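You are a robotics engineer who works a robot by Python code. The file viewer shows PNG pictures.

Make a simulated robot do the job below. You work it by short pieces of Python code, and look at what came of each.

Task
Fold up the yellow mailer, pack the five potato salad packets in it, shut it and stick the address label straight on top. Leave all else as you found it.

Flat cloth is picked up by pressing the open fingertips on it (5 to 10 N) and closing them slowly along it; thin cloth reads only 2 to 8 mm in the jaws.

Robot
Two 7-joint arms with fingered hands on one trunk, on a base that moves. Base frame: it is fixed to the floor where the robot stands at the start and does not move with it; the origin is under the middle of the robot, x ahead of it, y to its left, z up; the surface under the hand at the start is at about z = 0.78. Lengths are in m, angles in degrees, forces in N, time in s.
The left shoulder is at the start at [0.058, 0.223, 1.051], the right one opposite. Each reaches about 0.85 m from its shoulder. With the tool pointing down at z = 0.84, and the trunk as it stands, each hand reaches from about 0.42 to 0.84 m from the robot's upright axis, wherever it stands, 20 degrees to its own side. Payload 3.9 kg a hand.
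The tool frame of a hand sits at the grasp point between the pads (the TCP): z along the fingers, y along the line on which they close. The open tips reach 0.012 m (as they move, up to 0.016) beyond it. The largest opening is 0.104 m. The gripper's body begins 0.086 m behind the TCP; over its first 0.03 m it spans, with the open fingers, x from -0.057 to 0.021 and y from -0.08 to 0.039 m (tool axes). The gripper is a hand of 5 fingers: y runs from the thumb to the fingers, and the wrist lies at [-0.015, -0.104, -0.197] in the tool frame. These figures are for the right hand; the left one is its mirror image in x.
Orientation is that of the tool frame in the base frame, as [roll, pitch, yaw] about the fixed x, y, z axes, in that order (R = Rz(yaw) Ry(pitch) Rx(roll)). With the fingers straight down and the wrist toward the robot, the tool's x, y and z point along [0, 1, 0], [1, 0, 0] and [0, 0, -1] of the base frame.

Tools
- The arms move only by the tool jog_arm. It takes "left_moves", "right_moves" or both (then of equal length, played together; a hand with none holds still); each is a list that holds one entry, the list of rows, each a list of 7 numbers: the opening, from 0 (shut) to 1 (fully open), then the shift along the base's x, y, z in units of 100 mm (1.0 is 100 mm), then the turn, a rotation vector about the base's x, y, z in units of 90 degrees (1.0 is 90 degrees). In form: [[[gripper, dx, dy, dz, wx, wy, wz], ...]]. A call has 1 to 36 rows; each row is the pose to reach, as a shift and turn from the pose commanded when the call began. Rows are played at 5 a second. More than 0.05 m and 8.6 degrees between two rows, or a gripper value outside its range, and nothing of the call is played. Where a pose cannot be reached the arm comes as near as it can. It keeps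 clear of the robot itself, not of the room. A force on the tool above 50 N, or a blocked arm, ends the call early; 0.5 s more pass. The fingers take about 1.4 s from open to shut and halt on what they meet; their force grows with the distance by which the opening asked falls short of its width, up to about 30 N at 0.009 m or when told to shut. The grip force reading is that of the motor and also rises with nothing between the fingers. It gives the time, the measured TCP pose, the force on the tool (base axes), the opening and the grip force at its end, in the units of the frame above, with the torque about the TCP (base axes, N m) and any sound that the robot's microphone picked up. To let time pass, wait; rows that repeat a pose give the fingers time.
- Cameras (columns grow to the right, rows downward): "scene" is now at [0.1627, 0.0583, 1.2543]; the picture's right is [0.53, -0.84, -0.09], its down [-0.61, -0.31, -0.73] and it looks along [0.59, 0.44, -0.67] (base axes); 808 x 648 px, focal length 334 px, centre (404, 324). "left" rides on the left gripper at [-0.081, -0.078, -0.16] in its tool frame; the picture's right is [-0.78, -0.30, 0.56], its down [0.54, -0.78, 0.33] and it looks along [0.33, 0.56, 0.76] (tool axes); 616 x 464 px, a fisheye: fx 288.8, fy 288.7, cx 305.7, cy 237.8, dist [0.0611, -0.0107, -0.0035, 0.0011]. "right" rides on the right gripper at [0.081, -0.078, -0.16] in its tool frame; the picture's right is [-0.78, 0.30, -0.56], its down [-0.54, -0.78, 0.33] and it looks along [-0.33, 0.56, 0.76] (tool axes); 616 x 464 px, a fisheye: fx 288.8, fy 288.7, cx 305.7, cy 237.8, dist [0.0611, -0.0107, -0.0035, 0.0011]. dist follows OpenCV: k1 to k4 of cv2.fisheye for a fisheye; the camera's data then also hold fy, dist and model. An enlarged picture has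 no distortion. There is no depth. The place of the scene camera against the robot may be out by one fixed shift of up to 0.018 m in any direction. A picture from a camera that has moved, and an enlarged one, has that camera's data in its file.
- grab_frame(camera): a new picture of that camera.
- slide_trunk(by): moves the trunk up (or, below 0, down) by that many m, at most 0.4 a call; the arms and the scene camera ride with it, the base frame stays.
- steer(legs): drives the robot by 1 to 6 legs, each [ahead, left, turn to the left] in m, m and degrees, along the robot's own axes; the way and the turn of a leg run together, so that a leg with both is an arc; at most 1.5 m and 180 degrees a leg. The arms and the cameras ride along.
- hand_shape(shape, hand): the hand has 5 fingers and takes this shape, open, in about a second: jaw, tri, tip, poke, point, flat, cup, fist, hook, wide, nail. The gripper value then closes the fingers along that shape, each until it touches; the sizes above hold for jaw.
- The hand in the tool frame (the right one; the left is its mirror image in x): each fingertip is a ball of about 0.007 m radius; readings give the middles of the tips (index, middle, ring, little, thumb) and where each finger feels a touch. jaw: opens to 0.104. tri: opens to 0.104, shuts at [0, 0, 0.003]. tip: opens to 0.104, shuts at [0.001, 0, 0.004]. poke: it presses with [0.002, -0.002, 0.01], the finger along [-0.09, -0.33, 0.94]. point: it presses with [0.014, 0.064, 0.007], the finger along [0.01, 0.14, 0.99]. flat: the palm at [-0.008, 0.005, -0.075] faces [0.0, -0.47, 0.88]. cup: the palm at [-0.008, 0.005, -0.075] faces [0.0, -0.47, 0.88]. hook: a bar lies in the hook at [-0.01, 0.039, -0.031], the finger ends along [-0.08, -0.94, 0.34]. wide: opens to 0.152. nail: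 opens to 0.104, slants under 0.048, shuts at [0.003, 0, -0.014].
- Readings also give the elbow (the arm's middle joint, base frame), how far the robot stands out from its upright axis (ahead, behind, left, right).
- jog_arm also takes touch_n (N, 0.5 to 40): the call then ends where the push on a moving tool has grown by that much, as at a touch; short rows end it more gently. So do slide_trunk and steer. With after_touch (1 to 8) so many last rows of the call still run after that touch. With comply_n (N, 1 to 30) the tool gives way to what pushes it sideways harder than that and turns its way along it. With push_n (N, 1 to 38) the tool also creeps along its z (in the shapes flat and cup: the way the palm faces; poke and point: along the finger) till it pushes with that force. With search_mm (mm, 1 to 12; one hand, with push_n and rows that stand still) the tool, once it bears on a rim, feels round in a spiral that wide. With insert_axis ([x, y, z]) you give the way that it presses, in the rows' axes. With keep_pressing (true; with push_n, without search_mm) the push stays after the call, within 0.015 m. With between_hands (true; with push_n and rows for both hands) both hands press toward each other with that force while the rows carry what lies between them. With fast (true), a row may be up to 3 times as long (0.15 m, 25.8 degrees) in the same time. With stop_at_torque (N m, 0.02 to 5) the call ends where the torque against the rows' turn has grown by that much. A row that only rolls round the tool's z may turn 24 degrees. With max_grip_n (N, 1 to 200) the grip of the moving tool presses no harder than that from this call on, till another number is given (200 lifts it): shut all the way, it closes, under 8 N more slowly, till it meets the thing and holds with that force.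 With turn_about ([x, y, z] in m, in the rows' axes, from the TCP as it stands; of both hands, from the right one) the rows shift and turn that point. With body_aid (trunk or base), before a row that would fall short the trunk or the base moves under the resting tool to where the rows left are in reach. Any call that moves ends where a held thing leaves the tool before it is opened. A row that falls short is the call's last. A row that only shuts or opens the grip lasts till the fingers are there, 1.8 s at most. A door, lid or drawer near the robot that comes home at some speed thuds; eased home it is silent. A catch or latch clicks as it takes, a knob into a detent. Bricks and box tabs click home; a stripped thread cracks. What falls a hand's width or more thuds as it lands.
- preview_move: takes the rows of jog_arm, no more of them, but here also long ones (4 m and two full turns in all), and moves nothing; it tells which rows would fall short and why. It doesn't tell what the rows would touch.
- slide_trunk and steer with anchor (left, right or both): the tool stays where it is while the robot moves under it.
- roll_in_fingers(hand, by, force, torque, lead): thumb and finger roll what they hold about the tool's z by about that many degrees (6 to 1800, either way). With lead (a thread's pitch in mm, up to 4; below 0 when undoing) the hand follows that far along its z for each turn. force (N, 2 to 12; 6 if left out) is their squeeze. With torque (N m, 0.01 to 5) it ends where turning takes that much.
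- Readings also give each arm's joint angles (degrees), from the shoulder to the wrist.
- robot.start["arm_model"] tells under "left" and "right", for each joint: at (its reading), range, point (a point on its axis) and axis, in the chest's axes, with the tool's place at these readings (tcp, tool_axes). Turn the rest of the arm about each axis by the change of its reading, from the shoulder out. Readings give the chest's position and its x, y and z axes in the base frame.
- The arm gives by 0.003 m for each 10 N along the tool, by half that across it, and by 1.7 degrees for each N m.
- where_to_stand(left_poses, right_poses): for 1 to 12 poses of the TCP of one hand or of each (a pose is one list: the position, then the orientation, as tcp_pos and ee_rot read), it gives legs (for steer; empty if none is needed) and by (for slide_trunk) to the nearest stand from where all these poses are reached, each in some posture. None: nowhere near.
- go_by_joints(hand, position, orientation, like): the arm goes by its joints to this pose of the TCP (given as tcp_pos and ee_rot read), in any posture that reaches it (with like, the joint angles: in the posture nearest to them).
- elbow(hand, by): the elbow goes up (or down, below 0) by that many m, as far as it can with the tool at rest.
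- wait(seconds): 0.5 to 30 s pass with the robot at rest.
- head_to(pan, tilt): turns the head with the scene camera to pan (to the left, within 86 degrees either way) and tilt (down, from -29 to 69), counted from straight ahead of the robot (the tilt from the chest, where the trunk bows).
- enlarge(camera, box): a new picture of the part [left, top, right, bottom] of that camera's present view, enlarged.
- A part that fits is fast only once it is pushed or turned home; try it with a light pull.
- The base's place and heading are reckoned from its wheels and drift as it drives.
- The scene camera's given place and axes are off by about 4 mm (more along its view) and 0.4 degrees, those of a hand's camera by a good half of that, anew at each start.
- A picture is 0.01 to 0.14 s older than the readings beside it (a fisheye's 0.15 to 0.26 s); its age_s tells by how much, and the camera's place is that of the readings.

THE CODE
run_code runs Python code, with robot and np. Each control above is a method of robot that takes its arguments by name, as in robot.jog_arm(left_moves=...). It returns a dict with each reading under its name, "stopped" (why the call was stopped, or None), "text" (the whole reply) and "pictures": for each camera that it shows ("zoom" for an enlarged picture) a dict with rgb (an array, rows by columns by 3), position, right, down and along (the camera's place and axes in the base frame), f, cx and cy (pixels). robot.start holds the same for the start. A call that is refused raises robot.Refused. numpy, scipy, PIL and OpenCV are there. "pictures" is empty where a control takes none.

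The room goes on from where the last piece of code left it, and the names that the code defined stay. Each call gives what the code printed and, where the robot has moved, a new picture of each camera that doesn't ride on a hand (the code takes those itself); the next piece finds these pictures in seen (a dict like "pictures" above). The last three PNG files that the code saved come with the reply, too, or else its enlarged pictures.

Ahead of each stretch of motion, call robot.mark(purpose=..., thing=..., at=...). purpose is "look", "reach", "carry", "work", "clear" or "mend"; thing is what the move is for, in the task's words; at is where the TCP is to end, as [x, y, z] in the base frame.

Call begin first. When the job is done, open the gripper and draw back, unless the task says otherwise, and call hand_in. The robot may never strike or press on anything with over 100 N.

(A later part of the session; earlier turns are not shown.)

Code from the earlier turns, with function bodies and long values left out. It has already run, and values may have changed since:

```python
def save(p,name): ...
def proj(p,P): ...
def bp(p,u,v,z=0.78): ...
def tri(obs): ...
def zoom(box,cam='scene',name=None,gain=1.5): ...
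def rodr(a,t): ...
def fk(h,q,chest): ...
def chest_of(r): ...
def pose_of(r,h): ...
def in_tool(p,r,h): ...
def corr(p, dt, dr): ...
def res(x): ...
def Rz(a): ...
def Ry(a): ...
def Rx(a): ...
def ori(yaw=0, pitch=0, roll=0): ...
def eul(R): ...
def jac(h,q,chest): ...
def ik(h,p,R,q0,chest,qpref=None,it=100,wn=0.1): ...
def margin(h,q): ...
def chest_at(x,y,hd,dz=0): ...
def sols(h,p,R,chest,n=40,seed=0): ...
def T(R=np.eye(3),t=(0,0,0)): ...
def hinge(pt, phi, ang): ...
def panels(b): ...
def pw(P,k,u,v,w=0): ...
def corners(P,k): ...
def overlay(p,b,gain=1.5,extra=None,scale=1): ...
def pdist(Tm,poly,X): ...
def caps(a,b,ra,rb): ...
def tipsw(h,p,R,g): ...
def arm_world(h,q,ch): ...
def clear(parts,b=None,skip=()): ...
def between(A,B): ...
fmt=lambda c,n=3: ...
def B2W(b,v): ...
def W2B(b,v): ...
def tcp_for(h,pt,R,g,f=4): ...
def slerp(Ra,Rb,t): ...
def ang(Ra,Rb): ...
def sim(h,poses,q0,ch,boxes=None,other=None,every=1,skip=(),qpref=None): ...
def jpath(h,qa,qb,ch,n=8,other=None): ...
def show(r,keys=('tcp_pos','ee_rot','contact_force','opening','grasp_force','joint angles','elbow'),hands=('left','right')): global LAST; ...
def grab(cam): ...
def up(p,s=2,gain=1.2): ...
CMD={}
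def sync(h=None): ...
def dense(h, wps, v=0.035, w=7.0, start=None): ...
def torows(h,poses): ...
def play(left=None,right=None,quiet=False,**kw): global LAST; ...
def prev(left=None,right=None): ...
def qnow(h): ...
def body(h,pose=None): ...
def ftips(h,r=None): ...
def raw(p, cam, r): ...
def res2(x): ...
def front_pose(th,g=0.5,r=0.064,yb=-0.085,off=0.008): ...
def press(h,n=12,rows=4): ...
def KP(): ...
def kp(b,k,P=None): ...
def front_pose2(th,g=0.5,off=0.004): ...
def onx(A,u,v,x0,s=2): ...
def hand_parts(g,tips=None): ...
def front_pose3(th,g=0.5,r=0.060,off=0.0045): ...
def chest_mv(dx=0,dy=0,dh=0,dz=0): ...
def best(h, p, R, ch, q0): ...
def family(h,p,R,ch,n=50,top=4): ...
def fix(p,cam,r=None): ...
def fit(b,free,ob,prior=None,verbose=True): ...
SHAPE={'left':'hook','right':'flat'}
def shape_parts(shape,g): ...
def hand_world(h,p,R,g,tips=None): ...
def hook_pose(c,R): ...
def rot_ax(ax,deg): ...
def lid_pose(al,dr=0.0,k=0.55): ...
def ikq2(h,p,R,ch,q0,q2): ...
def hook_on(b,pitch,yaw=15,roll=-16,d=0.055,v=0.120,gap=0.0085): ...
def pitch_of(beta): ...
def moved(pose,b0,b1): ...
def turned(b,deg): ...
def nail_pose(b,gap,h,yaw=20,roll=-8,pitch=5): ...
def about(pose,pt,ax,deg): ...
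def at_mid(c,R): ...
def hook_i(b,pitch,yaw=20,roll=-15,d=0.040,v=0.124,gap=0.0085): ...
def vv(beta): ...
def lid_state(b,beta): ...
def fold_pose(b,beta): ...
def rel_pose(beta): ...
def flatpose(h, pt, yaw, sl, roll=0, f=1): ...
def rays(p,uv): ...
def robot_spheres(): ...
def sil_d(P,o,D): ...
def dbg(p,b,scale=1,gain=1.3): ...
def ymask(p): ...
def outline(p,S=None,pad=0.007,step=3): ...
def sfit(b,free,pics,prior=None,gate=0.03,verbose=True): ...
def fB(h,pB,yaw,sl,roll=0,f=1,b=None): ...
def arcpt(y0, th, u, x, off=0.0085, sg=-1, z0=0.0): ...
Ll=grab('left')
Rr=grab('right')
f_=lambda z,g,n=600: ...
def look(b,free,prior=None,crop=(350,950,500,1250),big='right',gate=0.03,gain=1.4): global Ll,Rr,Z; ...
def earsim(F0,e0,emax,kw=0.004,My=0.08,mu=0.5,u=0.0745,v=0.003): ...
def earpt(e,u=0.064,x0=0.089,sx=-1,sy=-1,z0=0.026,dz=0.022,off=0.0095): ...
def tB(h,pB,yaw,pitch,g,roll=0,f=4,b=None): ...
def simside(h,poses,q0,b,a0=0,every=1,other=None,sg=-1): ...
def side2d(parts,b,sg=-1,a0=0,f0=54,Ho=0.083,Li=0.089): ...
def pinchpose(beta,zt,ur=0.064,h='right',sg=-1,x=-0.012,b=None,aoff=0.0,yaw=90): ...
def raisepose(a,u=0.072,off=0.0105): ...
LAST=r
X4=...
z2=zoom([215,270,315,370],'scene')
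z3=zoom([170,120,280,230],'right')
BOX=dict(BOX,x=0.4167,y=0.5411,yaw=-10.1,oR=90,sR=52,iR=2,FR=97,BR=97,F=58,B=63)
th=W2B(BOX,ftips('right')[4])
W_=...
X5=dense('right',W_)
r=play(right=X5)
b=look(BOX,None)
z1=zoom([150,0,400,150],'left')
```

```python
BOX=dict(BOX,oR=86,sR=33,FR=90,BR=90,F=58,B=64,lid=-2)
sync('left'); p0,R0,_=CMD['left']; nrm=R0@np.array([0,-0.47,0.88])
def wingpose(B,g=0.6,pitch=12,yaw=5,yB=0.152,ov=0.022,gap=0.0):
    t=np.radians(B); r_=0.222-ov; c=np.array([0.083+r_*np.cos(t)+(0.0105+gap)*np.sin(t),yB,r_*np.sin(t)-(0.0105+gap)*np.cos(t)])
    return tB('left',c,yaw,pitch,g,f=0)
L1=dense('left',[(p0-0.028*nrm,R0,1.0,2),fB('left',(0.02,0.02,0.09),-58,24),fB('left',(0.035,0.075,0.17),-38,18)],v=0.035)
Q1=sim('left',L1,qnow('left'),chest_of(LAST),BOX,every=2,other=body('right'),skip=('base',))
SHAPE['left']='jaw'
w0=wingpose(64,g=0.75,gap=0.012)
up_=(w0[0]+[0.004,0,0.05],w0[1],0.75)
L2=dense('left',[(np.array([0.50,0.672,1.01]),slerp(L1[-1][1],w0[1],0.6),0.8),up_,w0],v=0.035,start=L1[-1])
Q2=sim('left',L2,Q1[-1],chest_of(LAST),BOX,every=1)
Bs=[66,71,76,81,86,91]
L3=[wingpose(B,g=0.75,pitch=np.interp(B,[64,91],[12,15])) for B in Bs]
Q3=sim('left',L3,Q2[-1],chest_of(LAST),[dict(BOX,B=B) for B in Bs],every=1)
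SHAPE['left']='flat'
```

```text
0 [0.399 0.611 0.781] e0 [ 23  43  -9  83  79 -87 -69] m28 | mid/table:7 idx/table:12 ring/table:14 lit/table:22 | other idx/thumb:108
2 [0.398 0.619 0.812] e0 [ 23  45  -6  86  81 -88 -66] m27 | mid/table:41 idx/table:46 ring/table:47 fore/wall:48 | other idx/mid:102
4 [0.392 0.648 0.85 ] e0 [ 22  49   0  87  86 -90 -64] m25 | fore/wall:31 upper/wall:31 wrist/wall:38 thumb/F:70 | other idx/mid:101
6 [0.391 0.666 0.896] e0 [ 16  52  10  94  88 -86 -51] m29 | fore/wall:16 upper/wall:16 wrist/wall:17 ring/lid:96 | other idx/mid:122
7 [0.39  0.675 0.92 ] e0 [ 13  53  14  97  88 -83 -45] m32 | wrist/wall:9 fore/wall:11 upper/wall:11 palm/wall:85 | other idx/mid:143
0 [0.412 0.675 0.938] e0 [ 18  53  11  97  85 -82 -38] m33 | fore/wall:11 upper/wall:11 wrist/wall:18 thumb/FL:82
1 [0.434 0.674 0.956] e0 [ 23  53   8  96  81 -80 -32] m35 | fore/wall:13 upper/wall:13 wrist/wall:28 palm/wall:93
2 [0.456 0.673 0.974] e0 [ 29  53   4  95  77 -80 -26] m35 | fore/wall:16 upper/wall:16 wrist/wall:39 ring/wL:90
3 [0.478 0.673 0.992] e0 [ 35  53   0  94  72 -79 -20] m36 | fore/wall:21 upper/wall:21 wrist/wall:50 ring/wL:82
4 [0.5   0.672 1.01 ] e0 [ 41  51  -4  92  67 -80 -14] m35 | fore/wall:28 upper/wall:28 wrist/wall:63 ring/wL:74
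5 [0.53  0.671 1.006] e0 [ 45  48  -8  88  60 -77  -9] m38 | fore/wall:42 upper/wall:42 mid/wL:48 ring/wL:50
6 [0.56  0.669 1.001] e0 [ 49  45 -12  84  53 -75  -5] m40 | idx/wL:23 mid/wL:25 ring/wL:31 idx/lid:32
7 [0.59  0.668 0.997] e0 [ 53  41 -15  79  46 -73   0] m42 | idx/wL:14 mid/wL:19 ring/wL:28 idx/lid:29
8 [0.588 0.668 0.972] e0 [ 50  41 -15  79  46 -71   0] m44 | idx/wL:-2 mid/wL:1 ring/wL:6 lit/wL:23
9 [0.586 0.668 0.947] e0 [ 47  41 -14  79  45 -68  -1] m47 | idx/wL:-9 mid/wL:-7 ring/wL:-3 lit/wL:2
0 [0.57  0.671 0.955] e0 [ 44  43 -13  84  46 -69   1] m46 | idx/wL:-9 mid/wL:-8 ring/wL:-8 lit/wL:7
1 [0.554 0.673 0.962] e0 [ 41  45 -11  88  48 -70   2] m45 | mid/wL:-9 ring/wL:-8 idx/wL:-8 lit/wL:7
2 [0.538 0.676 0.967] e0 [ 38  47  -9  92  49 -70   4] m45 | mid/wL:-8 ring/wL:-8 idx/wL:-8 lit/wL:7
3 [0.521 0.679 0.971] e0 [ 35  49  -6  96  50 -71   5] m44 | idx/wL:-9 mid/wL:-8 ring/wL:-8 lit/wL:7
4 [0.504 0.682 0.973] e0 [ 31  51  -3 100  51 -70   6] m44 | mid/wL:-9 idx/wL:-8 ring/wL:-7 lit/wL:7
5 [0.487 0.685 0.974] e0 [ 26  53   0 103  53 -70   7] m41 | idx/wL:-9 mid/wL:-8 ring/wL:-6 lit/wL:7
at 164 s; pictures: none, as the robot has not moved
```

```python
def wingpose(B,g=0.5,pitch=14,yaw=12,yB=0.148,ov=0.022,gap=0.0):
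    t=np.radians(B); r_=0.222-ov; bb=dict(BOX,B=B); P=panels(bb)
    def mk(o): return tB('left',np.array([0.083+r_*np.cos(t)+0.0105*np.sin(t)+o,yB,r_*np.sin(t)-0.0105*np.cos(t)]),yaw,pitch,g,f=0)
    for o in np.arange(0.03,-0.005,-0.001):
        H_=hand_world('left',*mk(o)); S=np.vstack([H_[k] for k in ('idx','mid','ring','lit')])
        if (pdist(*P['wL'],S[:,:3])-S[:,3]).min()<0.002: break
    return mk(o+gap)
SHAPE['left']='flat'
L1=dense('left',[(p0-0.028*nrm,R0,1.0,2),fB('left',(0.025,-0.01,0.075),-50,24),fB('left',(0.045,0.03,0.15),-25,16)],v=0.035)
Q1=sim('left',L1,qnow('left'),chest_of(LAST),BOX,every=2,other=body('right'),skip=('base',))
SHAPE['left']='jaw'
w0=wingpose(64,g=0.6,gap=0.012)
L2=dense('left',[(np.array([0.49,0.635,0.99]),slerp(L1[-1][1],w0[1],0.75),0.6),(w0[0]+[-0.02,-0.002,0.052],w0[1],0.6),(w0[0]+[0.002,0,0.03],w0[1],0.6),w0],v=0.035,start=L1[-1])
Q2=sim('left',L2,Q1[-1],chest_of(LAST),BOX,every=1,other=body('right'))
Bs=[65,70,75,80,85,90,92]
L3=[wingpose(B,g=0.6,pitch=np.interp(B,[64,91],[14,18]),yB=np.interp(B,[64,91],[0.148,0.145])) for B in Bs]
Q3=sim('left',L3,Q2[-1],chest_of(LAST),[dict(BOX,B=B) for B in Bs],every=2)
SHAPE['left']='flat'
```

```text
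0 [0.399 0.611 0.781] e0 [ 23  43  -9  83  79 -87 -69] m28 | mid/table:7 idx/table:12 ring/table:14 lit/table:22 | other idx/thumb:108
2 [0.394 0.606 0.807] e0 [ 21  45  -6  90  80 -86 -62] m29 | mid/table:36 idx/table:41 ring/table:42 lit/B:48 | other thumb/idx:96
4 [0.38  0.61  0.835] e0 [ 13  47   2  98  81 -82 -52] m33 | fore/wall:36 upper/wall:36 thumb/F:56 ring/B:69 | other idx/mid:80
6 [0.38  0.61  0.866] e0 [  7  47   9 107  78 -77 -39] m37 | fore/wall:32 upper/wall:32 thumb/iR:76 ring/lid:79 | other thumb/idx:74
8 [0.38  0.61  0.896] e0 [  3  46  16 115  72 -73 -24] m29 | fore/wall:34 upper/wall:34 thumb/iR:79 wrist/wall:89 | other thumb/idx:81
0 [0.402 0.615 0.915] e0 [  8  46  13 114  67 -73 -17] m30 | fore/wall:33 upper/wall:33 thumb/F:60 thumb/FL:70 | other idx/mid:124
1 [0.424 0.62  0.934] e0 [ 13  47  10 113  63 -74 -10] m31 | fore/wall:34 upper/wall:34 thumb/F:90 ring/lid:95 | other idx/ring:141
2 [0.446 0.625 0.952] e0 [ 20  47   6 112  58 -76  -3] m32 | fore/wall:37 upper/wall:37 ring/lid:90 mid/lid:91 | other idx/ring:161
3 [0.468 0.63  0.971] e0 [ 26  46   3 110  52 -78   3] m34 | fore/wall:42 upper/wall:42 mid/lid:85 mid/wL:86 | other thumb/mid:177
4 [0.49  0.635 0.99 ] e0 [ 33  45  -1 107  47 -80   8] m35 | fore/wall:49 upper/wall:49 idx/lid:79 mid/wL:80 | other thumb/mid:187
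5 [0.524 0.641 0.995] e0 [ 39  43  -6 100  43 -79   8] m36 | idx/lid:53 idx/wL:53 mid/wL:54 mid/lid:56 | other thumb/ring:201
6 [0.558 0.647 0.999] e0 [ 45  40  -9  93  39 -78   8] m37 | idx/wL:27 idx/lid:29 mid/wL:29 idx/tuck:31 | other cam/ring:215
7 [0.591 0.653 1.004] e0 [ 51  37 -12  84  35 -76   8] m39 | idx/wL:16 mid/wL:21 idx/lid:22 idx/tuck:24 | other fore/idx:217
8 [0.613 0.655 0.982] e0 [ 52  35 -14  78  34 -71   6] m44 | idx/wL:18 mid/wL:18 ring/wL:22 idx/tuck:22 | other fore/idx:204
9 [0.611 0.655 0.952] e0 [ 49  35 -13  78  34 -68   6] m47 | lit/wL:11 idx/wL:11 mid/wL:12 ring/wL:14 | other cam/ring:191
0 [0.597 0.657 0.954] e0 [ 46  36 -12  82  34 -69   7] m46 | idx/wL:0 mid/wL:1 lit/wL:2 ring/wL:2
2 [0.561 0.663 0.966] e0 [ 40  40  -8  92  36 -72  10] m43 | idx/wL:0 mid/wL:0 ring/wL:0 lit/wL:1
4 [0.526 0.668 0.973] e0 [ 33  44  -3 101  38 -72  13] m43 | ring/wL:1 lit/wL:1 mid/wL:1 idx/wL:2
6 [0.5   0.672 0.975] e0 [ 27  46   1 107  40 -72  14] m37 | ring/wL:0 lit/wL:1 mid/wL:1 idx/wL:3
at 164 s; pictures: none, as the robot has not moved
```

```python
robot.mark(purpose='reach',thing='mailer (back wall, by the wing)',at=[float(v) for v in L2[-1][0]])
r=play(left=L1); print('right',r['right_contact_force'],r['right_opening'],r['right_touch'] if 'right_touch' in r else None)
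r=robot.hand_shape(shape='jaw',hand='left'); LAST=r; SHAPE['left']='jaw'; sync('left'); show(r)
b=look(BOX,['x','y','yaw','B','lid'],crop=(300,900,450,1200))
```

```text
[left off target by 11.9 mm 4.1 deg -> resync]
t 166.2 stopped: None
  left tcp_pos [0.3799, 0.6159, 0.8856] ee_rot [171.8, 1.3, 55.8] contact [0.3, 0.1, -0.2] opening 0.0001 grasp_f 0.0 joint a [4.4, 46.5, 13.6, 113.9, 70.5, -75.9, -21.6] elbow [0.005, 0.7377, 0.9391]
  > right_touch: [[0.0074, 0.0484, -0.01], -, [-0.0278, 0.0483, -0.0069], [-0.0429, 0.0494, -0.0101], [0.0009, -0.0561, 0.005]]
  > left joints allow a turn about the tool's z of: [170.0, -90.0]
right [-1.5, -6.4, 8.9] 0.0943 [[0.0074, 0.0484, -0.01], None, [-0.0278, 0.0483, -0.0069], [-0.0429, 0.0494, -0.0101], [0.0009, -0.0561, 0.005]]
t 167.1 stopped: None
  left tcp_pos [0.3802, 0.6161, 0.8852] ee_rot [171.7, 1.4, 55.9] contact [-0.5, -0.5, -0.3] opening 0.0978 grasp_f 0.0 joint a [4.4, 46.5, 13.7, 113.8, 70.4, -75.8, -21.7] elbow [0.005, 0.7377, 0.9391]
  right tcp_pos [0.3865, 0.4277, 0.8893] ee_rot [122.7, 0.1, 171.6] contact [-1.8, -5.8, 9.3] opening 0.0957 grasp_f 4.6 joint a [35.1, 14.0, -52.4, 86.1, 121.9, -32.9, -85.4] elbow [0.1603, -0.0156, 0.8932]
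  > right_touch: [[0.007, 0.0474, -0.0088], -, [-0.0273, 0.0477, -0.0067], -, [0.0013, -0.0562, 0.0046]]
sfit {'x': '0.4207±0.4', 'y': '0.5384±0.6', 'yaw': '-8.9±0.2', 'B': '68.4±1.5', 'lid': '-9.4±2.0'} n [200, 348, 196] med 1.1 in2mm 62%
left [[0.0, 0.039, 0.109], [0.009, 0.055, 0.107], [0.017, 0.069, 0.111], [0.019, 0.088, 0.132], [-0.103, 0.084, 0.09]]
right [[-0.023, -0.082, 0.15], [-0.006, -0.085, 0.145], [0.011, -0.088, 0.149], [0.026, -0.099, 0.158], [-0.017, -0.146, 0.055]]
at 167 s; pictures: scene, a.png, b.png
```

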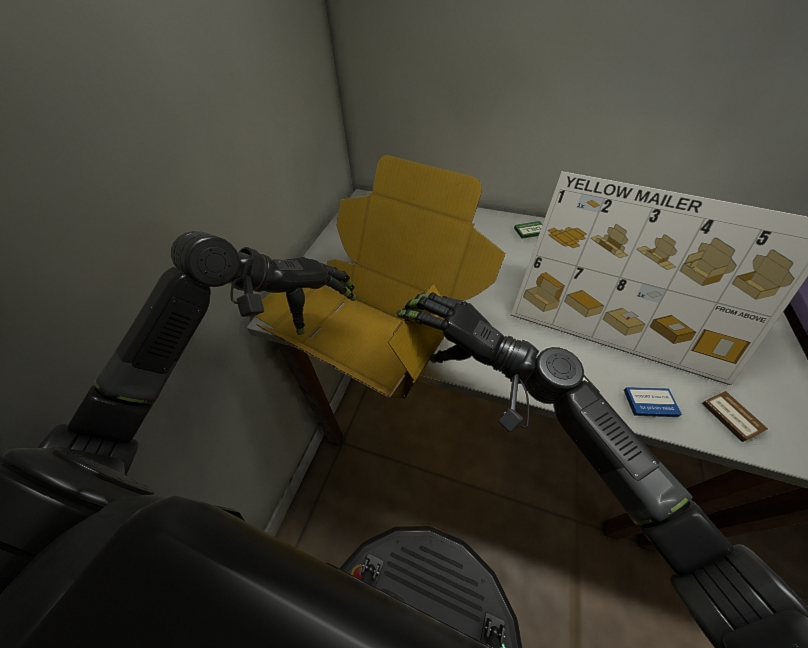

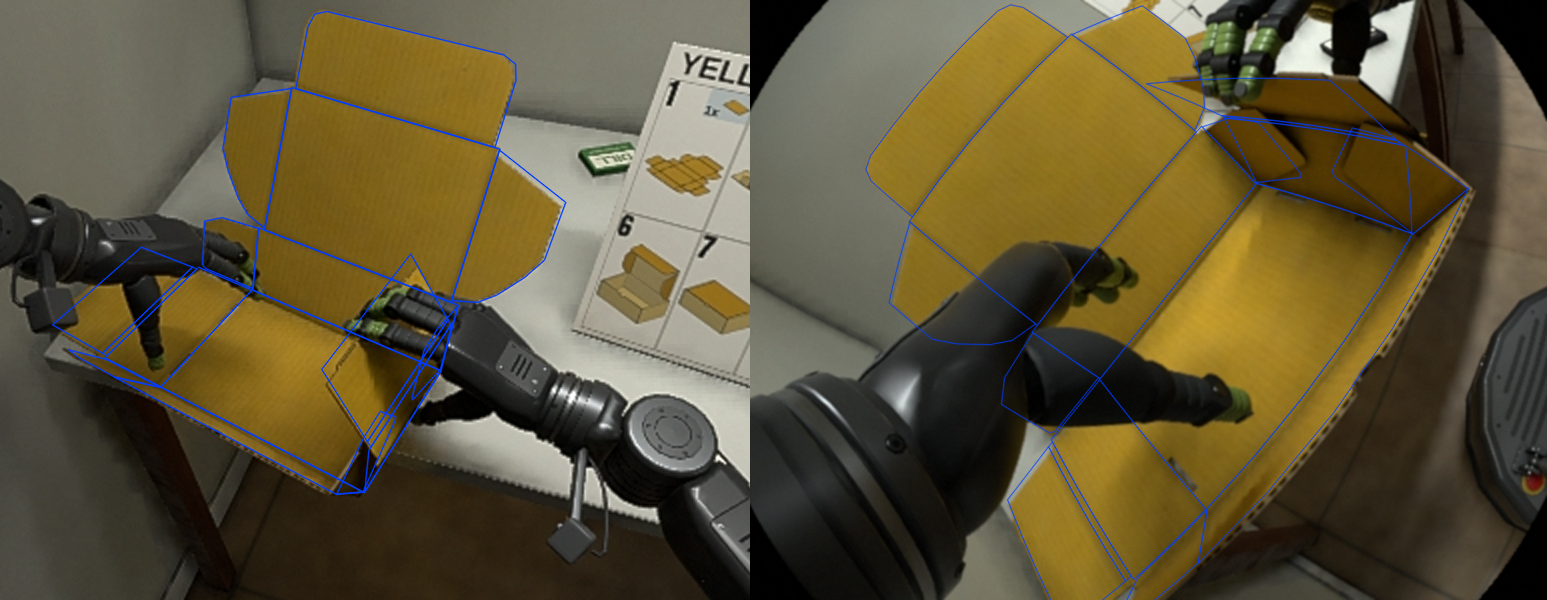

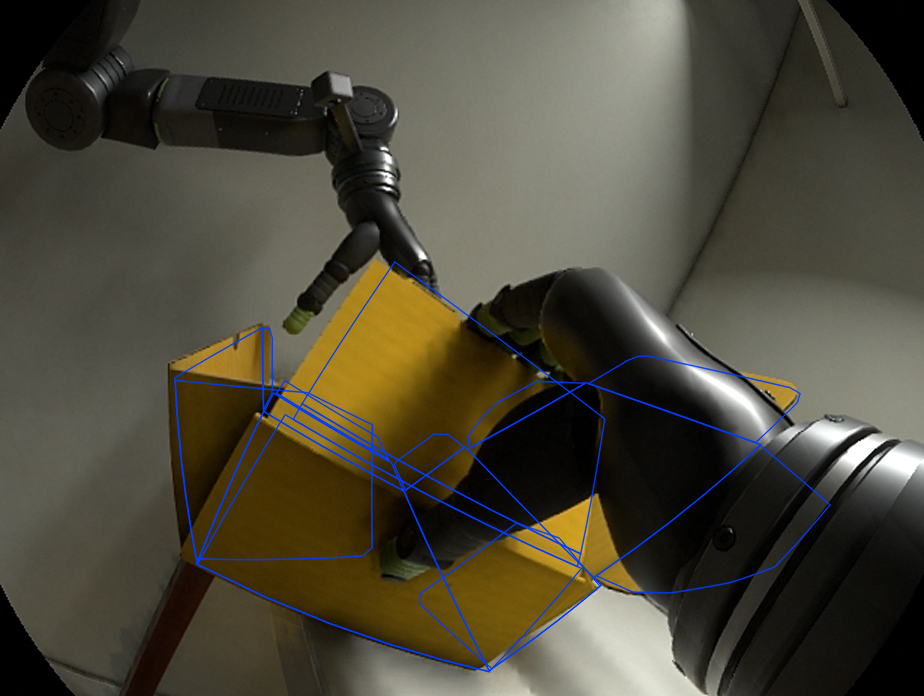

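```python
L2=dense('left',[(np.array([0.49,0.635,0.99]),slerp(CMD['left'][1],w0[1],0.75),0.6),(w0[0]+[-0.02,-0.002,0.052],w0[1],0.6),(w0[0]+[0.002,0,0.03],w0[1],0.6),w0],v=0.035)
r=play(left=L2)
if not r['stopped'] and np.linalg.norm(r['left_contact_force'])<1.6:
    robot.mark(purpose='work',thing='mailer (back wall upright)',at=[float(v) for v in L3[-1][0]])
    r=play(left=dense('left',L3,v=0.016))
print('right',r['right_contact_force'],r['right_opening'])
b=look(dict(BOX,B=88,lid=2),None,crop=(300,900,450,1200),big='left')
```

```text
t 170.2 stopped: None
  left tcp_pos [0.6134, 0.6551, 0.9476] ee_rot [166.1, -0.1, 92.1] contact [0.9, 0.0, -0.7] opening 0.064 grasp_f 0.0 joint a [48.3, 34.4, -12.9, 79.3, 32.4, -68.8, 6.8] elbow [0.1903, 0.6781, 0.9792]
  > right_touch: [[0.0069, 0.0469, -0.0091], -, [-0.0272, 0.047, -0.006], [-0.0431, 0.0478, -0.0092], [0.0017, -0.0567, 0.0049]]
  > left joints allow a turn about the tool's z of: [80.0, -120.0]
t 173.0 stopped: None
  left tcp_pos [0.5002, 0.6724, 0.9756] ee_rot [162.4, -0.3, 91.8] contact [0.4, 0.1, -0.7] opening 0.0637 grasp_f 0.0 joint a [27.4, 45.7, 1.4, 108.0, 39.1, -74.4, 13.8] elbow [0.0963, 0.7311, 0.9569]
  > left_touch: [-, -, [0.0294, 0.0333, -0.0018], -, -]
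  > right_touch: [[0.0075, 0.0474, -0.0076], -, [-0.0285, 0.0472, -0.0068], [-0.0422, 0.0468, -0.0099], [0.0011, -0.0571, 0.0053]]
  > left joints allow a turn about the tool's z of: [190.0, -220.0]
right [-1.3, -6.3, 8.6] 0.0953
left [[0.097, 0.146, 0.2], [0.093, 0.162, 0.201], [0.09, 0.179, 0.204], [0.085, 0.193, 0.216], [0.024, 0.137, 0.178]]
right [[-0.016, -0.085, 0.149], [0.001, -0.087, 0.145], [0.017, -0.089, 0.148], [0.032, -0.101, 0.153], [-0.009, -0.149, 0.054]]
at 173 s; pictures: scene, a.png, b.png
```

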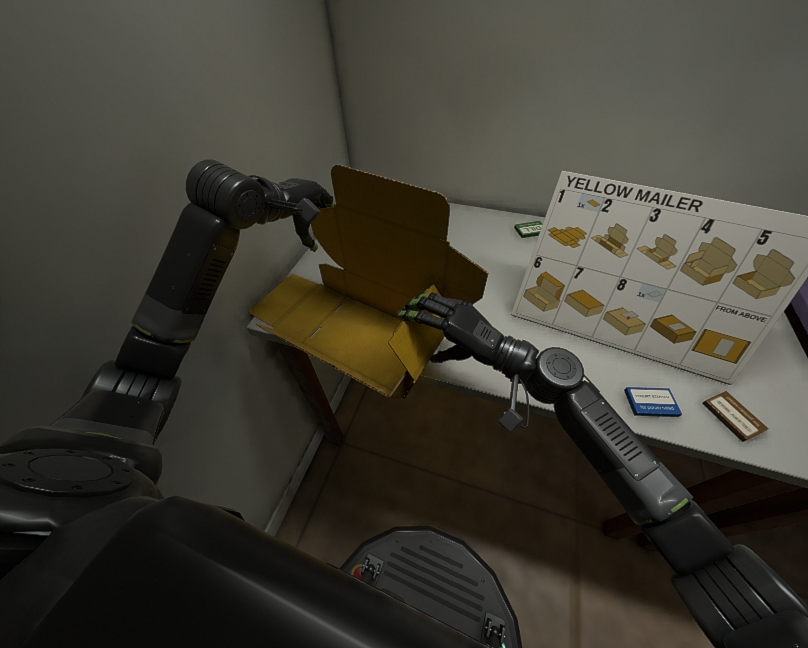

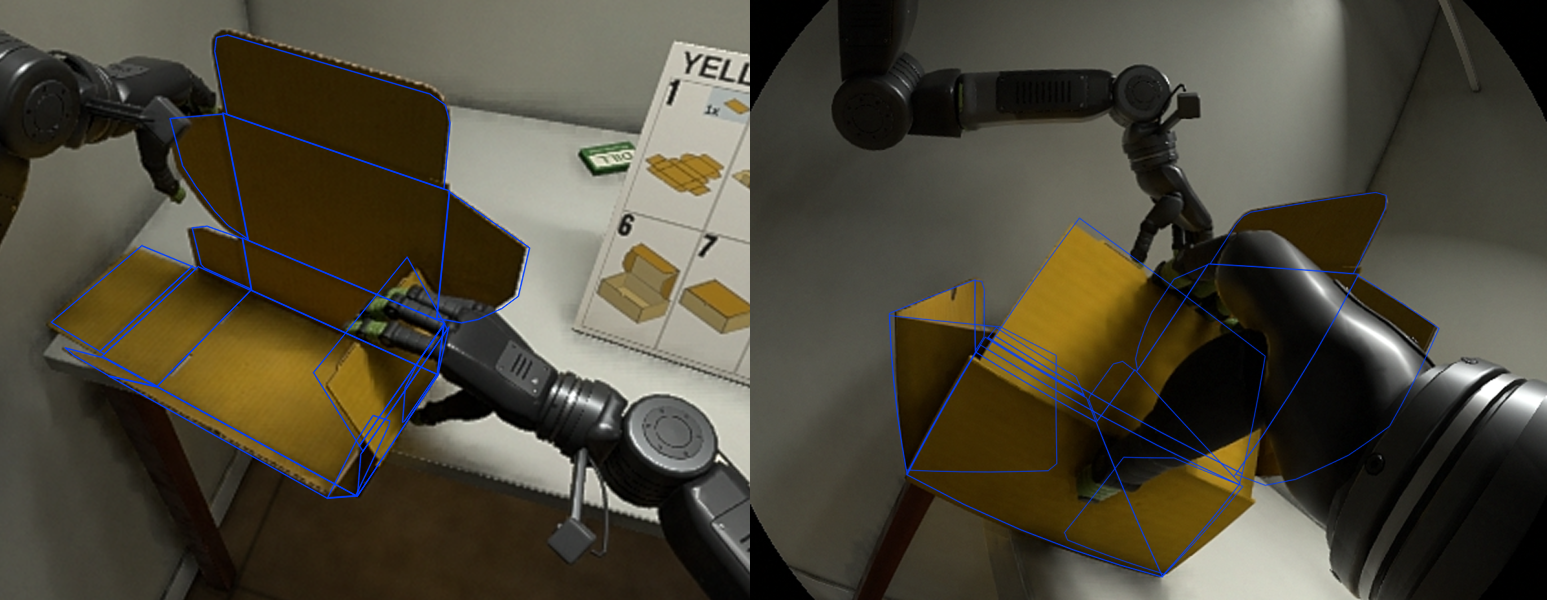

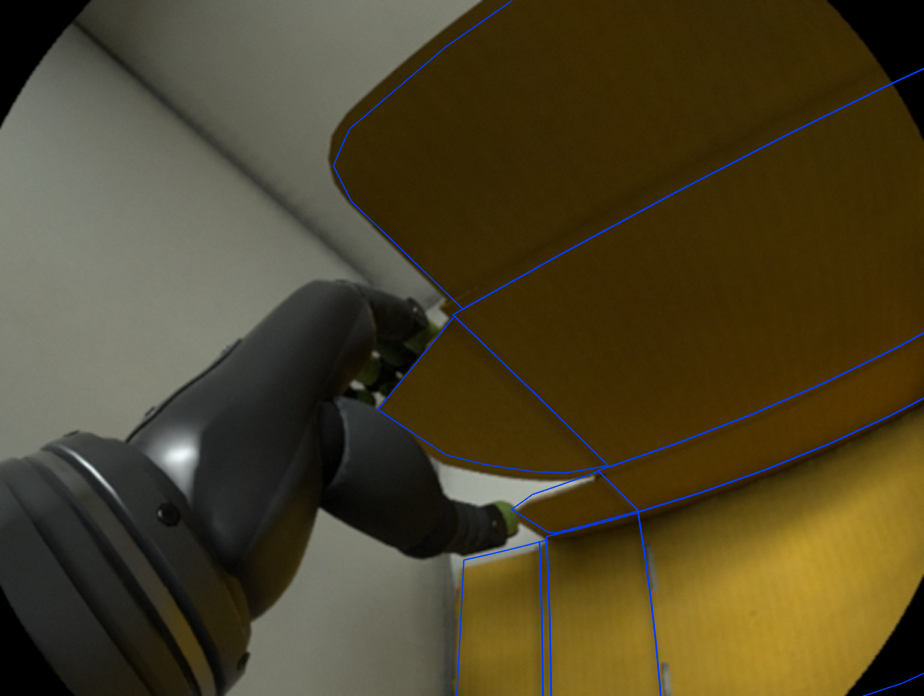

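```python
def wallF(parts,b,key='F',names=('thumb','palm')):
    S=np.vstack([parts[k] for k in names])
    for F_ in np.arange(50,110,0.5):
        P=panels(dict(b,**{key:F_})); Tm,poly=P[key]; d=pdist(Tm,poly,S[:,:3])-S[:,3]-0.003; side=(S[:,:3]-Tm[:3,3])@Tm[:3,2]
        if d.min()>0 and (side[d<0.02]<0).all(): return F_
Bs=[87,82,77,72]
L4=dense('left',[wingpose(B,g=0.6,pitch=np.interp(B,[64,91],[14,18]),yB=0.147) for B in Bs],v=0.016)
pe=L4[-1]; gF=0.55
F0=tB('left',(-0.147,0.05,0.05),0,10,gF)
L5=dense('left',[(pe[0]+[0.006,0,0.042],pe[1],0.6),(pe[0]+[-0.06,-0.008,0.045],slerp(pe[1],F0[1],0.2),0.6),tB('left',(-0.12,0.065,0.125),2,14,gF),tB('left',(-0.148,0.05,0.085),0,11,gF),F0],v=0.04,start=pe)
L6=dense('left',[tB('left',(-0.125,0.05,0.05),0,9,gF),tB('left',(-0.098,0.05,0.05),0,6,gF),tB('left',(-0.0975,0.05,0.02),0,5,gF),tB('left',(-0.0975,0.05,0.006),0,5,gF)],v=0.016,start=F0)
Q=sim('left',L4+L5,qnow('left'),chest_of(LAST),dict(BOX,B=72),every=2,other=body('right'))
Q=sim('left',L6,Q[-1],chest_of(LAST),dict(BOX,B=76),every=2,other=body('right'),skip=('F',))
print([wallF(hand_world('left',*p),BOX) for p in L6]); print(np.round([W2B(BOX,t) for t in tipsw('left',*L6[-1])],4))
```

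```text
0 [0.509 0.671 0.974] e0 [ 29  45   0 106  39 -74  13] m38 | idx/wL:36 mid/wL:39 ring/wL:44 idx/lid:45 | other cam/idx:195
2 [0.527 0.669 0.973] e0 [ 33  43  -3 101  38 -73  12] m42 | idx/wL:18 mid/wL:21 ring/wL:26 idx/lid:32 | other cam/idx:194
4 [0.546 0.666 0.97 ] e0 [ 37  42  -6  97  36 -73  11] m42 | idx/wL:-1 mid/wL:2 ring/wL:7 lit/wL:21 | other cam/ring:193
6 [0.564 0.662 0.966] e0 [ 40  40  -8  93  35 -72  10] m43 | ring/wL:-7 idx/wL:-7 mid/wL:-6 lit/wL:5 | other cam/ring:191
8 [0.576 0.661 0.984] e0 [ 45  39 -10  90  35 -74   9] m41 | mid/wL:7 idx/wL:8 ring/wL:8 idx/tuck:21 | other cam/ring:207
10 [0.546 0.657 1.007] e0 [ 44  42  -7  97  38 -80  11] m35 | idx/wL:12 mid/wL:16 idx/lid:19 idx/tuck:23 | other cam/ring:222
12 [0.479 0.647 0.99 ] e0 [ 30  46   0 111  43 -81  14] m33 | fore/wall:40 upper/wall:40 idx/lid:64 idx/wL:64 | other thumb/mid:192
14 [0.412 0.634 0.955] e0 [ 10  48  12 124  46 -78  14] m20 | fore/wall:26 upper/wall:26 thumb/F:106 thumb/FL:113 | other idx/mid:167
16 [0.345 0.621 0.919] e0 [-10  43  24 135  48 -73  10] m9 | fore/wall:34 upper/wall:34 thumb/F:48 thumb/FL:75 | other idx/idx:139
18 [0.315 0.61  0.877] e0 [-17  39  24 136  46 -70   6] m8 | thumb/F:19 fore/wall:47 upper/wall:47 mid/F:49 | other idx/idx:128
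19 [0.316 0.61  0.842] e0 [-19  37  20 133  43 -66   3] m11 | thumb/F:18 mid/F:31 idx/F:31 ring/F:33 | other idx/idx:132
0 [0.327 0.608 0.841] e0 [-16  38  18 131  42 -67   4] m13 | mid/base:52 idx/base:53 mid/table:56 idx/table:56 | other idx/idx:128
2 [0.351 0.604 0.84 ] e0 [ -8  39  12 127  41 -70   6] m17 | thumb/base:49 mid/base:50 idx/base:50 mid/table:53 | other idx/idx:121
4 [0.365 0.601 0.824] e0 [ -4  39   8 123  39 -71   6] m21 | thumb/base:29 mid/base:32 idx/base:33 mid/table:36 | other palm/idx:119
6 [0.365 0.601 0.795] e0 [ -6  37   6 120  37 -67   4] m24 | mid/base:3 idx/base:3 mid/table:6 idx/table:7 | other palm/idx:124
[np.float64(54.0), np.float64(61.5), np.float64(71.5), np.float64(85.5), np.float64(84.0), np.float64(87.0), np.float64(103.0)]
[[-0.0255  0.0438  0.0113]
 [-0.0254  0.061   0.0107]
 [-0.0248  0.0775  0.0148]
 [-0.0269  0.0925  0.0305]
 [-0.0975  0.05    0.006 ]]
at 173 s; pictures: none, as the robot has not moved
```

```python
F0=tB('left',(-0.146,0.025,0.052),10,2,1.0)
L5=dense('left',[(pe[0]+[0.006,0,0.042],pe[1],0.6),(pe[0]+[-0.06,-0.018,0.045],slerp(pe[1],F0[1],0.3),0.7),tB('left',(-0.115,0.045,0.13),12,5,1.0),tB('left',(-0.147,0.025,0.088),10,2,1.0),F0],v=0.04,start=pe)
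L6=dense('left',[tB('left',(-0.125,0.03,0.052),10,2,0.82)+(2,),tB('left',(-0.098,0.035,0.05),10,3,0.58)+(2,),tB('left',(-0.097,0.035,0.022),10,4,0.58)+(2,),tB('left',(-0.097,0.035,0.007),10,4,0.58)+(1,)],start=F0)
Q=sim('left',L4+L5,qnow('left'),chest_of(LAST),dict(BOX,B=72),every=2,other=body('right'))
Q=sim('left',L6,Q[-1],chest_of(LAST),dict(BOX,B=76),every=2,other=body('right'),skip=('F',))
print([float(wallF(hand_world('left',*p),BOX)) for p in L6]); print(np.round([W2B(BOX,t) for t in tipsw('left',*L6[-1])],4))
```

```text
0 [0.509 0.671 0.974] e0 [ 29  45   0 106  39 -74  13] m38 | idx/wL:36 mid/wL:39 ring/wL:44 idx/lid:45 | other cam/idx:195
2 [0.527 0.669 0.973] e0 [ 33  43  -3 101  38 -73  12] m42 | idx/wL:18 mid/wL:21 ring/wL:26 idx/lid:32 | other cam/idx:194
4 [0.546 0.666 0.97 ] e0 [ 37  42  -6  97  36 -73  11] m42 | idx/wL:-1 mid/wL:2 ring/wL:7 lit/wL:21 | other cam/ring:193
6 [0.564 0.662 0.966] e0 [ 40  40  -8  93  35 -72  10] m43 | ring/wL:-7 idx/wL:-7 mid/wL:-6 lit/wL:5 | other cam/ring:191
8 [0.576 0.661 0.984] e0 [ 45  39 -10  90  35 -74   9] m41 | mid/wL:7 idx/wL:8 ring/wL:8 idx/tuck:21 | other cam/ring:207
10 [0.546 0.652 1.007] e0 [ 45  41  -9  96  37 -82  12] m33 | idx/wL:8 mid/wL:13 idx/lid:14 idx/tuck:18 | other thumb/ring:218
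12 [0.484 0.636 0.991] e0 [ 36  44  -5 110  40 -88  18] m27 | idx/lid:49 idx/wL:50 fore/wall:52 upper/wall:52 | other thumb/mid:179
14 [0.428 0.622 0.955] e0 [ 23  46   1 121  40 -89  23] m23 | fore/wall:39 upper/wall:39 idx/lid:81 mid/lid:84 | other thumb/idx:152
16 [0.371 0.608 0.92 ] e0 [  9  46   6 131  39 -89  26] m13 | fore/wall:33 upper/wall:33 thumb/F:54 thumb/FL:94 | other idx/mid:135
18 [0.336 0.591 0.875] e0 [ -1  44   6 134  36 -86  26] m10 | thumb/F:20 fore/wall:37 upper/wall:37 mid/base:82 | other idx/idx:110
19 [0.337 0.591 0.839] e0 [ -5  42   5 131  32 -80  24] m13 | thumb/F:2 mid/base:46 fore/wall:46 upper/wall:46 | other idx/idx:112
0 [0.343 0.592 0.839] e0 [ -4  42   4 130  32 -80  24] m14 | mid/base:46 idx/base:47 fore/wall:47 upper/wall:47 | other idx/idx:111
2 [0.357 0.593 0.838] e0 [ -1  41   2 128  31 -79  23] m16 | mid/base:45 idx/base:46 mid/table:48 ring/base:49 | other palm/idx:110
4 [0.365 0.593 0.824] e0 [ -1  40   1 126  29 -76  22] m18 | thumb/base:30 mid/base:31 idx/base:31 mid/table:34 | other cam/idx:108
6 [0.365 0.593 0.795] e0 [ -4  38   0 123  26 -70  21] m21 | mid/base:2 idx/base:3 mid/table:6 ring/base:7 | other cam/idx:100
[71.5, 74.0, 78.0, 85.5, 85.0, 89.0, 105.0]
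[[-0.0219  0.0419  0.0113]
 [-0.0248  0.0589  0.0107]
 [-0.027   0.0754  0.0147]
 [-0.0316  0.0898  0.0307]
 [-0.097   0.035   0.007 ]]
at 173 s; pictures: none, as the robot has not moved
```

```python
L5=dense('left',[(pe[0]+[0.004,0,0.048],pe[1],0.6),(pe[0]+[-0.06,-0.012,0.054],slerp(pe[1],F0[1],0.25),0.7),tB('left',(-0.115,0.045,0.13),12,6,1.0),tB('left',(-0.147,0.025,0.088),10,3,1.0),F0],v=0.04,start=pe)
robot.mark(purpose='reach',thing='mailer (front wall)',at=[float(v) for v in F0[0]])
r=play(left=L4+L5); print('right',r['right_contact_force'],r['right_opening'])
b=look(dict(BOX,B=76,lid=-2),['B','lid'],crop=(300,900,450,1200),big='left')
```

```text
t 178.2 stopped: None
  left tcp_pos [0.3368, 0.5893, 0.8405] ee_rot [178.2, -0.1, 89.7] contact [-0.7, 0.8, -1.6] opening 0.0983 grasp_f 0.0 joint a [-4.6, 40.7, 5.1, 131.7, 31.3, -81.0, 22.9] elbow [-0.0289, 0.7102, 0.9108]
  > right_touch: [[0.0074, 0.0477, -0.0083], -, [-0.0268, 0.0472, -0.0057], [-0.0423, 0.0469, -0.0095], [-0.0001, -0.0572, 0.0049]]
  > left joints allow a turn about the tool's z of: [220.0, -90.0]
right [-1.3, -5.8, 7.8] 0.0946
sfit {'B': '81.8±1.0', 'lid': '-5.0±1.3'} n [207, 260, 225] med 2.4 in2mm 46%
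left [[-0.029, 0.037, 0.056], [-0.031, 0.055, 0.055], [-0.033, 0.071, 0.059], [-0.043, 0.084, 0.077], [-0.145, 0.024, 0.054]]
right [[-0.016, -0.084, 0.148], [0.001, -0.087, 0.145], [0.017, -0.088, 0.149], [0.032, -0.101, 0.154], [-0.009, -0.149, 0.054]]
at 178 s; pictures: scene, a.png, b.png
```

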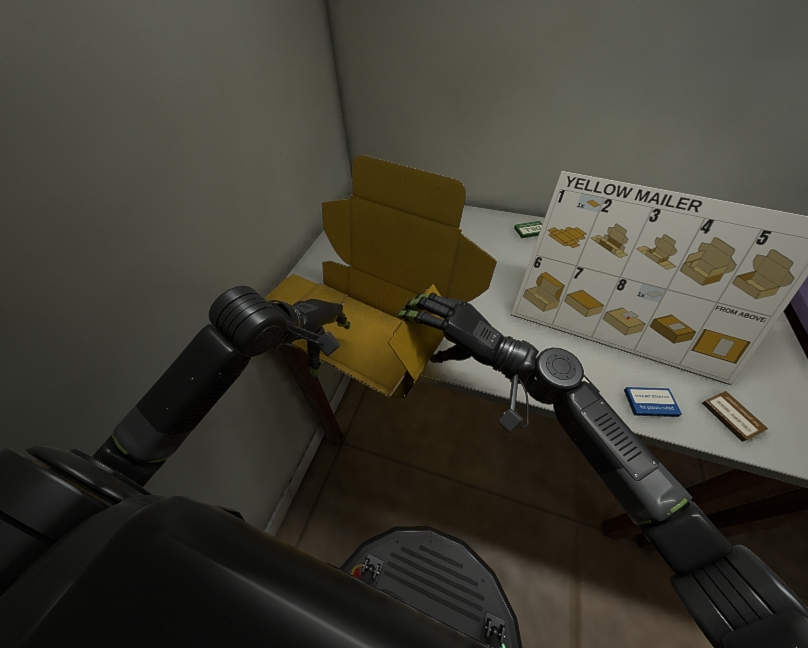

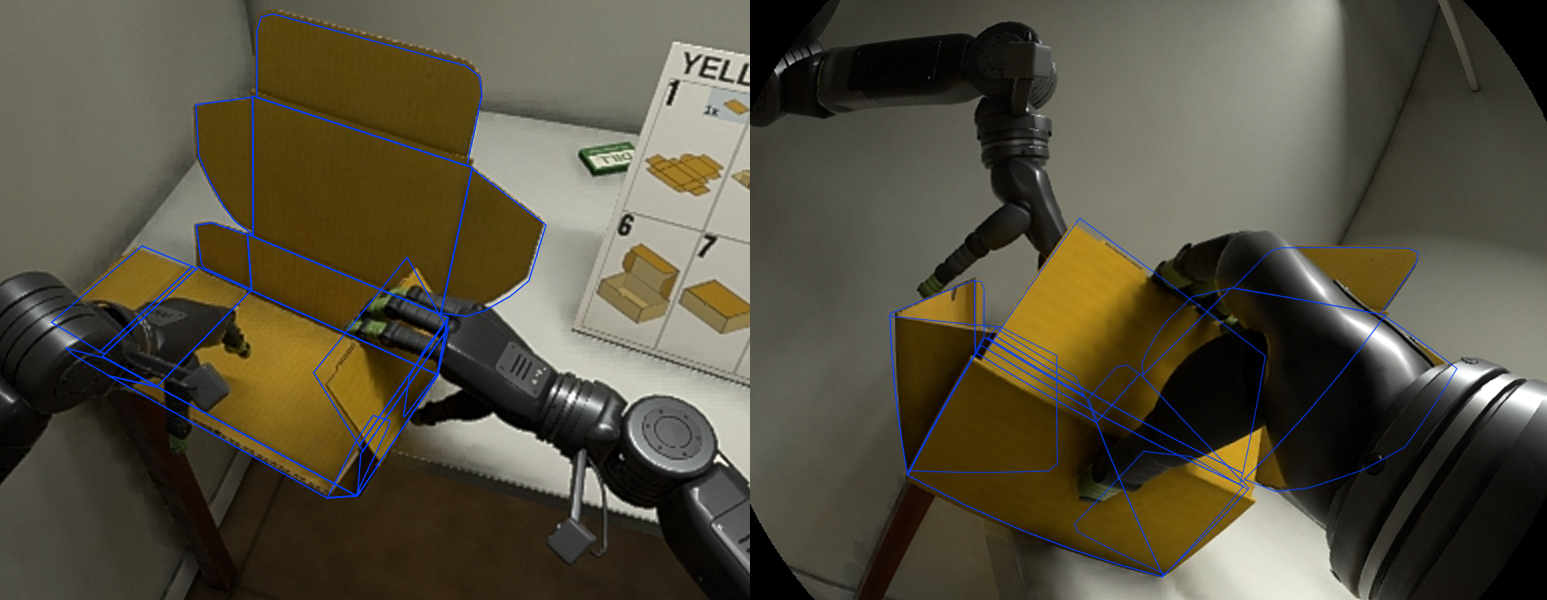

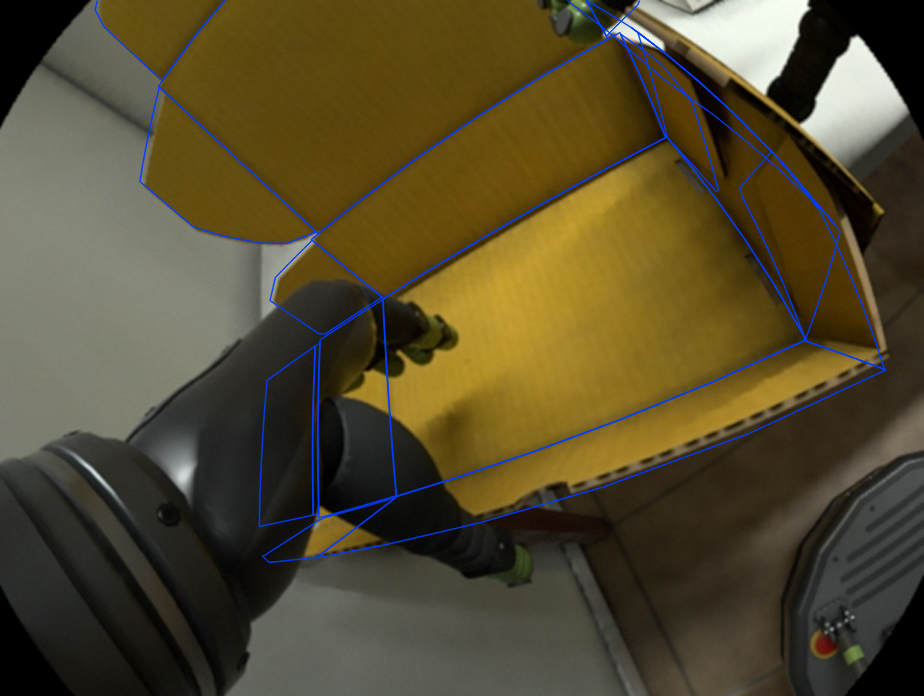

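```python
BOX=dict(BOX,B=80,lid=-3)
L6=dense('left',[tB('left',(-0.125,0.03,0.052),10,2,0.82)+(2,),tB('left',(-0.097,0.035,0.05),10,3,0.58)+(3,),tB('left',(-0.0955,0.035,0.024),10,4,0.58)+(2,),tB('left',(-0.0955,0.035,0.009),10,4,0.58)+(2,)])
robot.mark(purpose='work',thing='mailer (front wall upright, hold the base)',at=[float(v) for v in L6[-1][0]])
r=play(left=L6); print('right',r['right_contact_force'],r['right_opening'])
if not r['stopped']: r=press('left',12,rows=3)
b=look(dict(BOX,F=86),None,crop=(300,900,450,1200),big='left')
```

```text
t 180.6 stopped: None
  left tcp_pos [0.3661, 0.5907, 0.7957] ee_rot [176.1, 0.0, 89.7] contact [0.6, 1.0, 0.2] opening 0.061 grasp_f 0.0 joint a [-3.9, 37.5, 0.6, 123.1, 26.1, -71.1, 20.1] elbow [-0.0284, 0.6978, 0.9029]
  > left_touch: [-, -, -, -, [-0.0182, -0.0308, -0.0648]]
  > right_touch: [[0.0054, 0.0453, -0.0022], [-0.0096, 0.0443, -0.0016], [-0.0271, 0.0437, -0.0037], [-0.0418, 0.0456, -0.0095], [0.0005, -0.0546, 0.0051]]
  > left joints allow a turn about the tool's z of: [220.0, -100.0]
right [-0.8, -4.2, 1.6] 0.0922
  [left off target by 5.6 mm 0.9 deg -> resync]
t 181.7 stopped: None
  left tcp_pos [0.3674, 0.5928, 0.7915] ee_rot [175.2, 0.1, 89.5] contact [-2.2, 4.2, 9.8] opening 0.0604 grasp_f 0.1 joint a [-4.5, 37.2, 0.7, 122.3, 25.8, -69.1, 19.6] elbow [-0.0312, 0.697, 0.8982]
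  > left_mean force: [-0.72, 2.4, 6.64]
  > left_touch: [[-0.0091, 0.0399, 0.0121], [0.0094, 0.0351, 0.0111], -, -, [-0.0187, -0.0301, -0.0697]]
  > right_mean force: [-0.3, -5.39, 0.82]
  > right_touch: [[0.0065, 0.0465, -0.0021], [-0.0094, 0.0445, -0.0023], [-0.0265, 0.0428, -0.0056], -, [-0.0002, -0.0549, 0.004]]
  > left joints allow a turn about the tool's z of: [220.0, -110.0]
left [[-0.02, 0.042, 0.007], [-0.024, 0.06, 0.009], [-0.025, 0.076, 0.011], [-0.029, 0.09, 0.023], [-0.095, 0.035, 0.003]]
right [[-0.016, -0.086, 0.142], [0.0, -0.088, 0.138], [0.017, -0.092, 0.14], [0.033, -0.102, 0.151], [-0.011, -0.147, 0.051]]
at 182 s; pictures: scene, a.png, b.png
```

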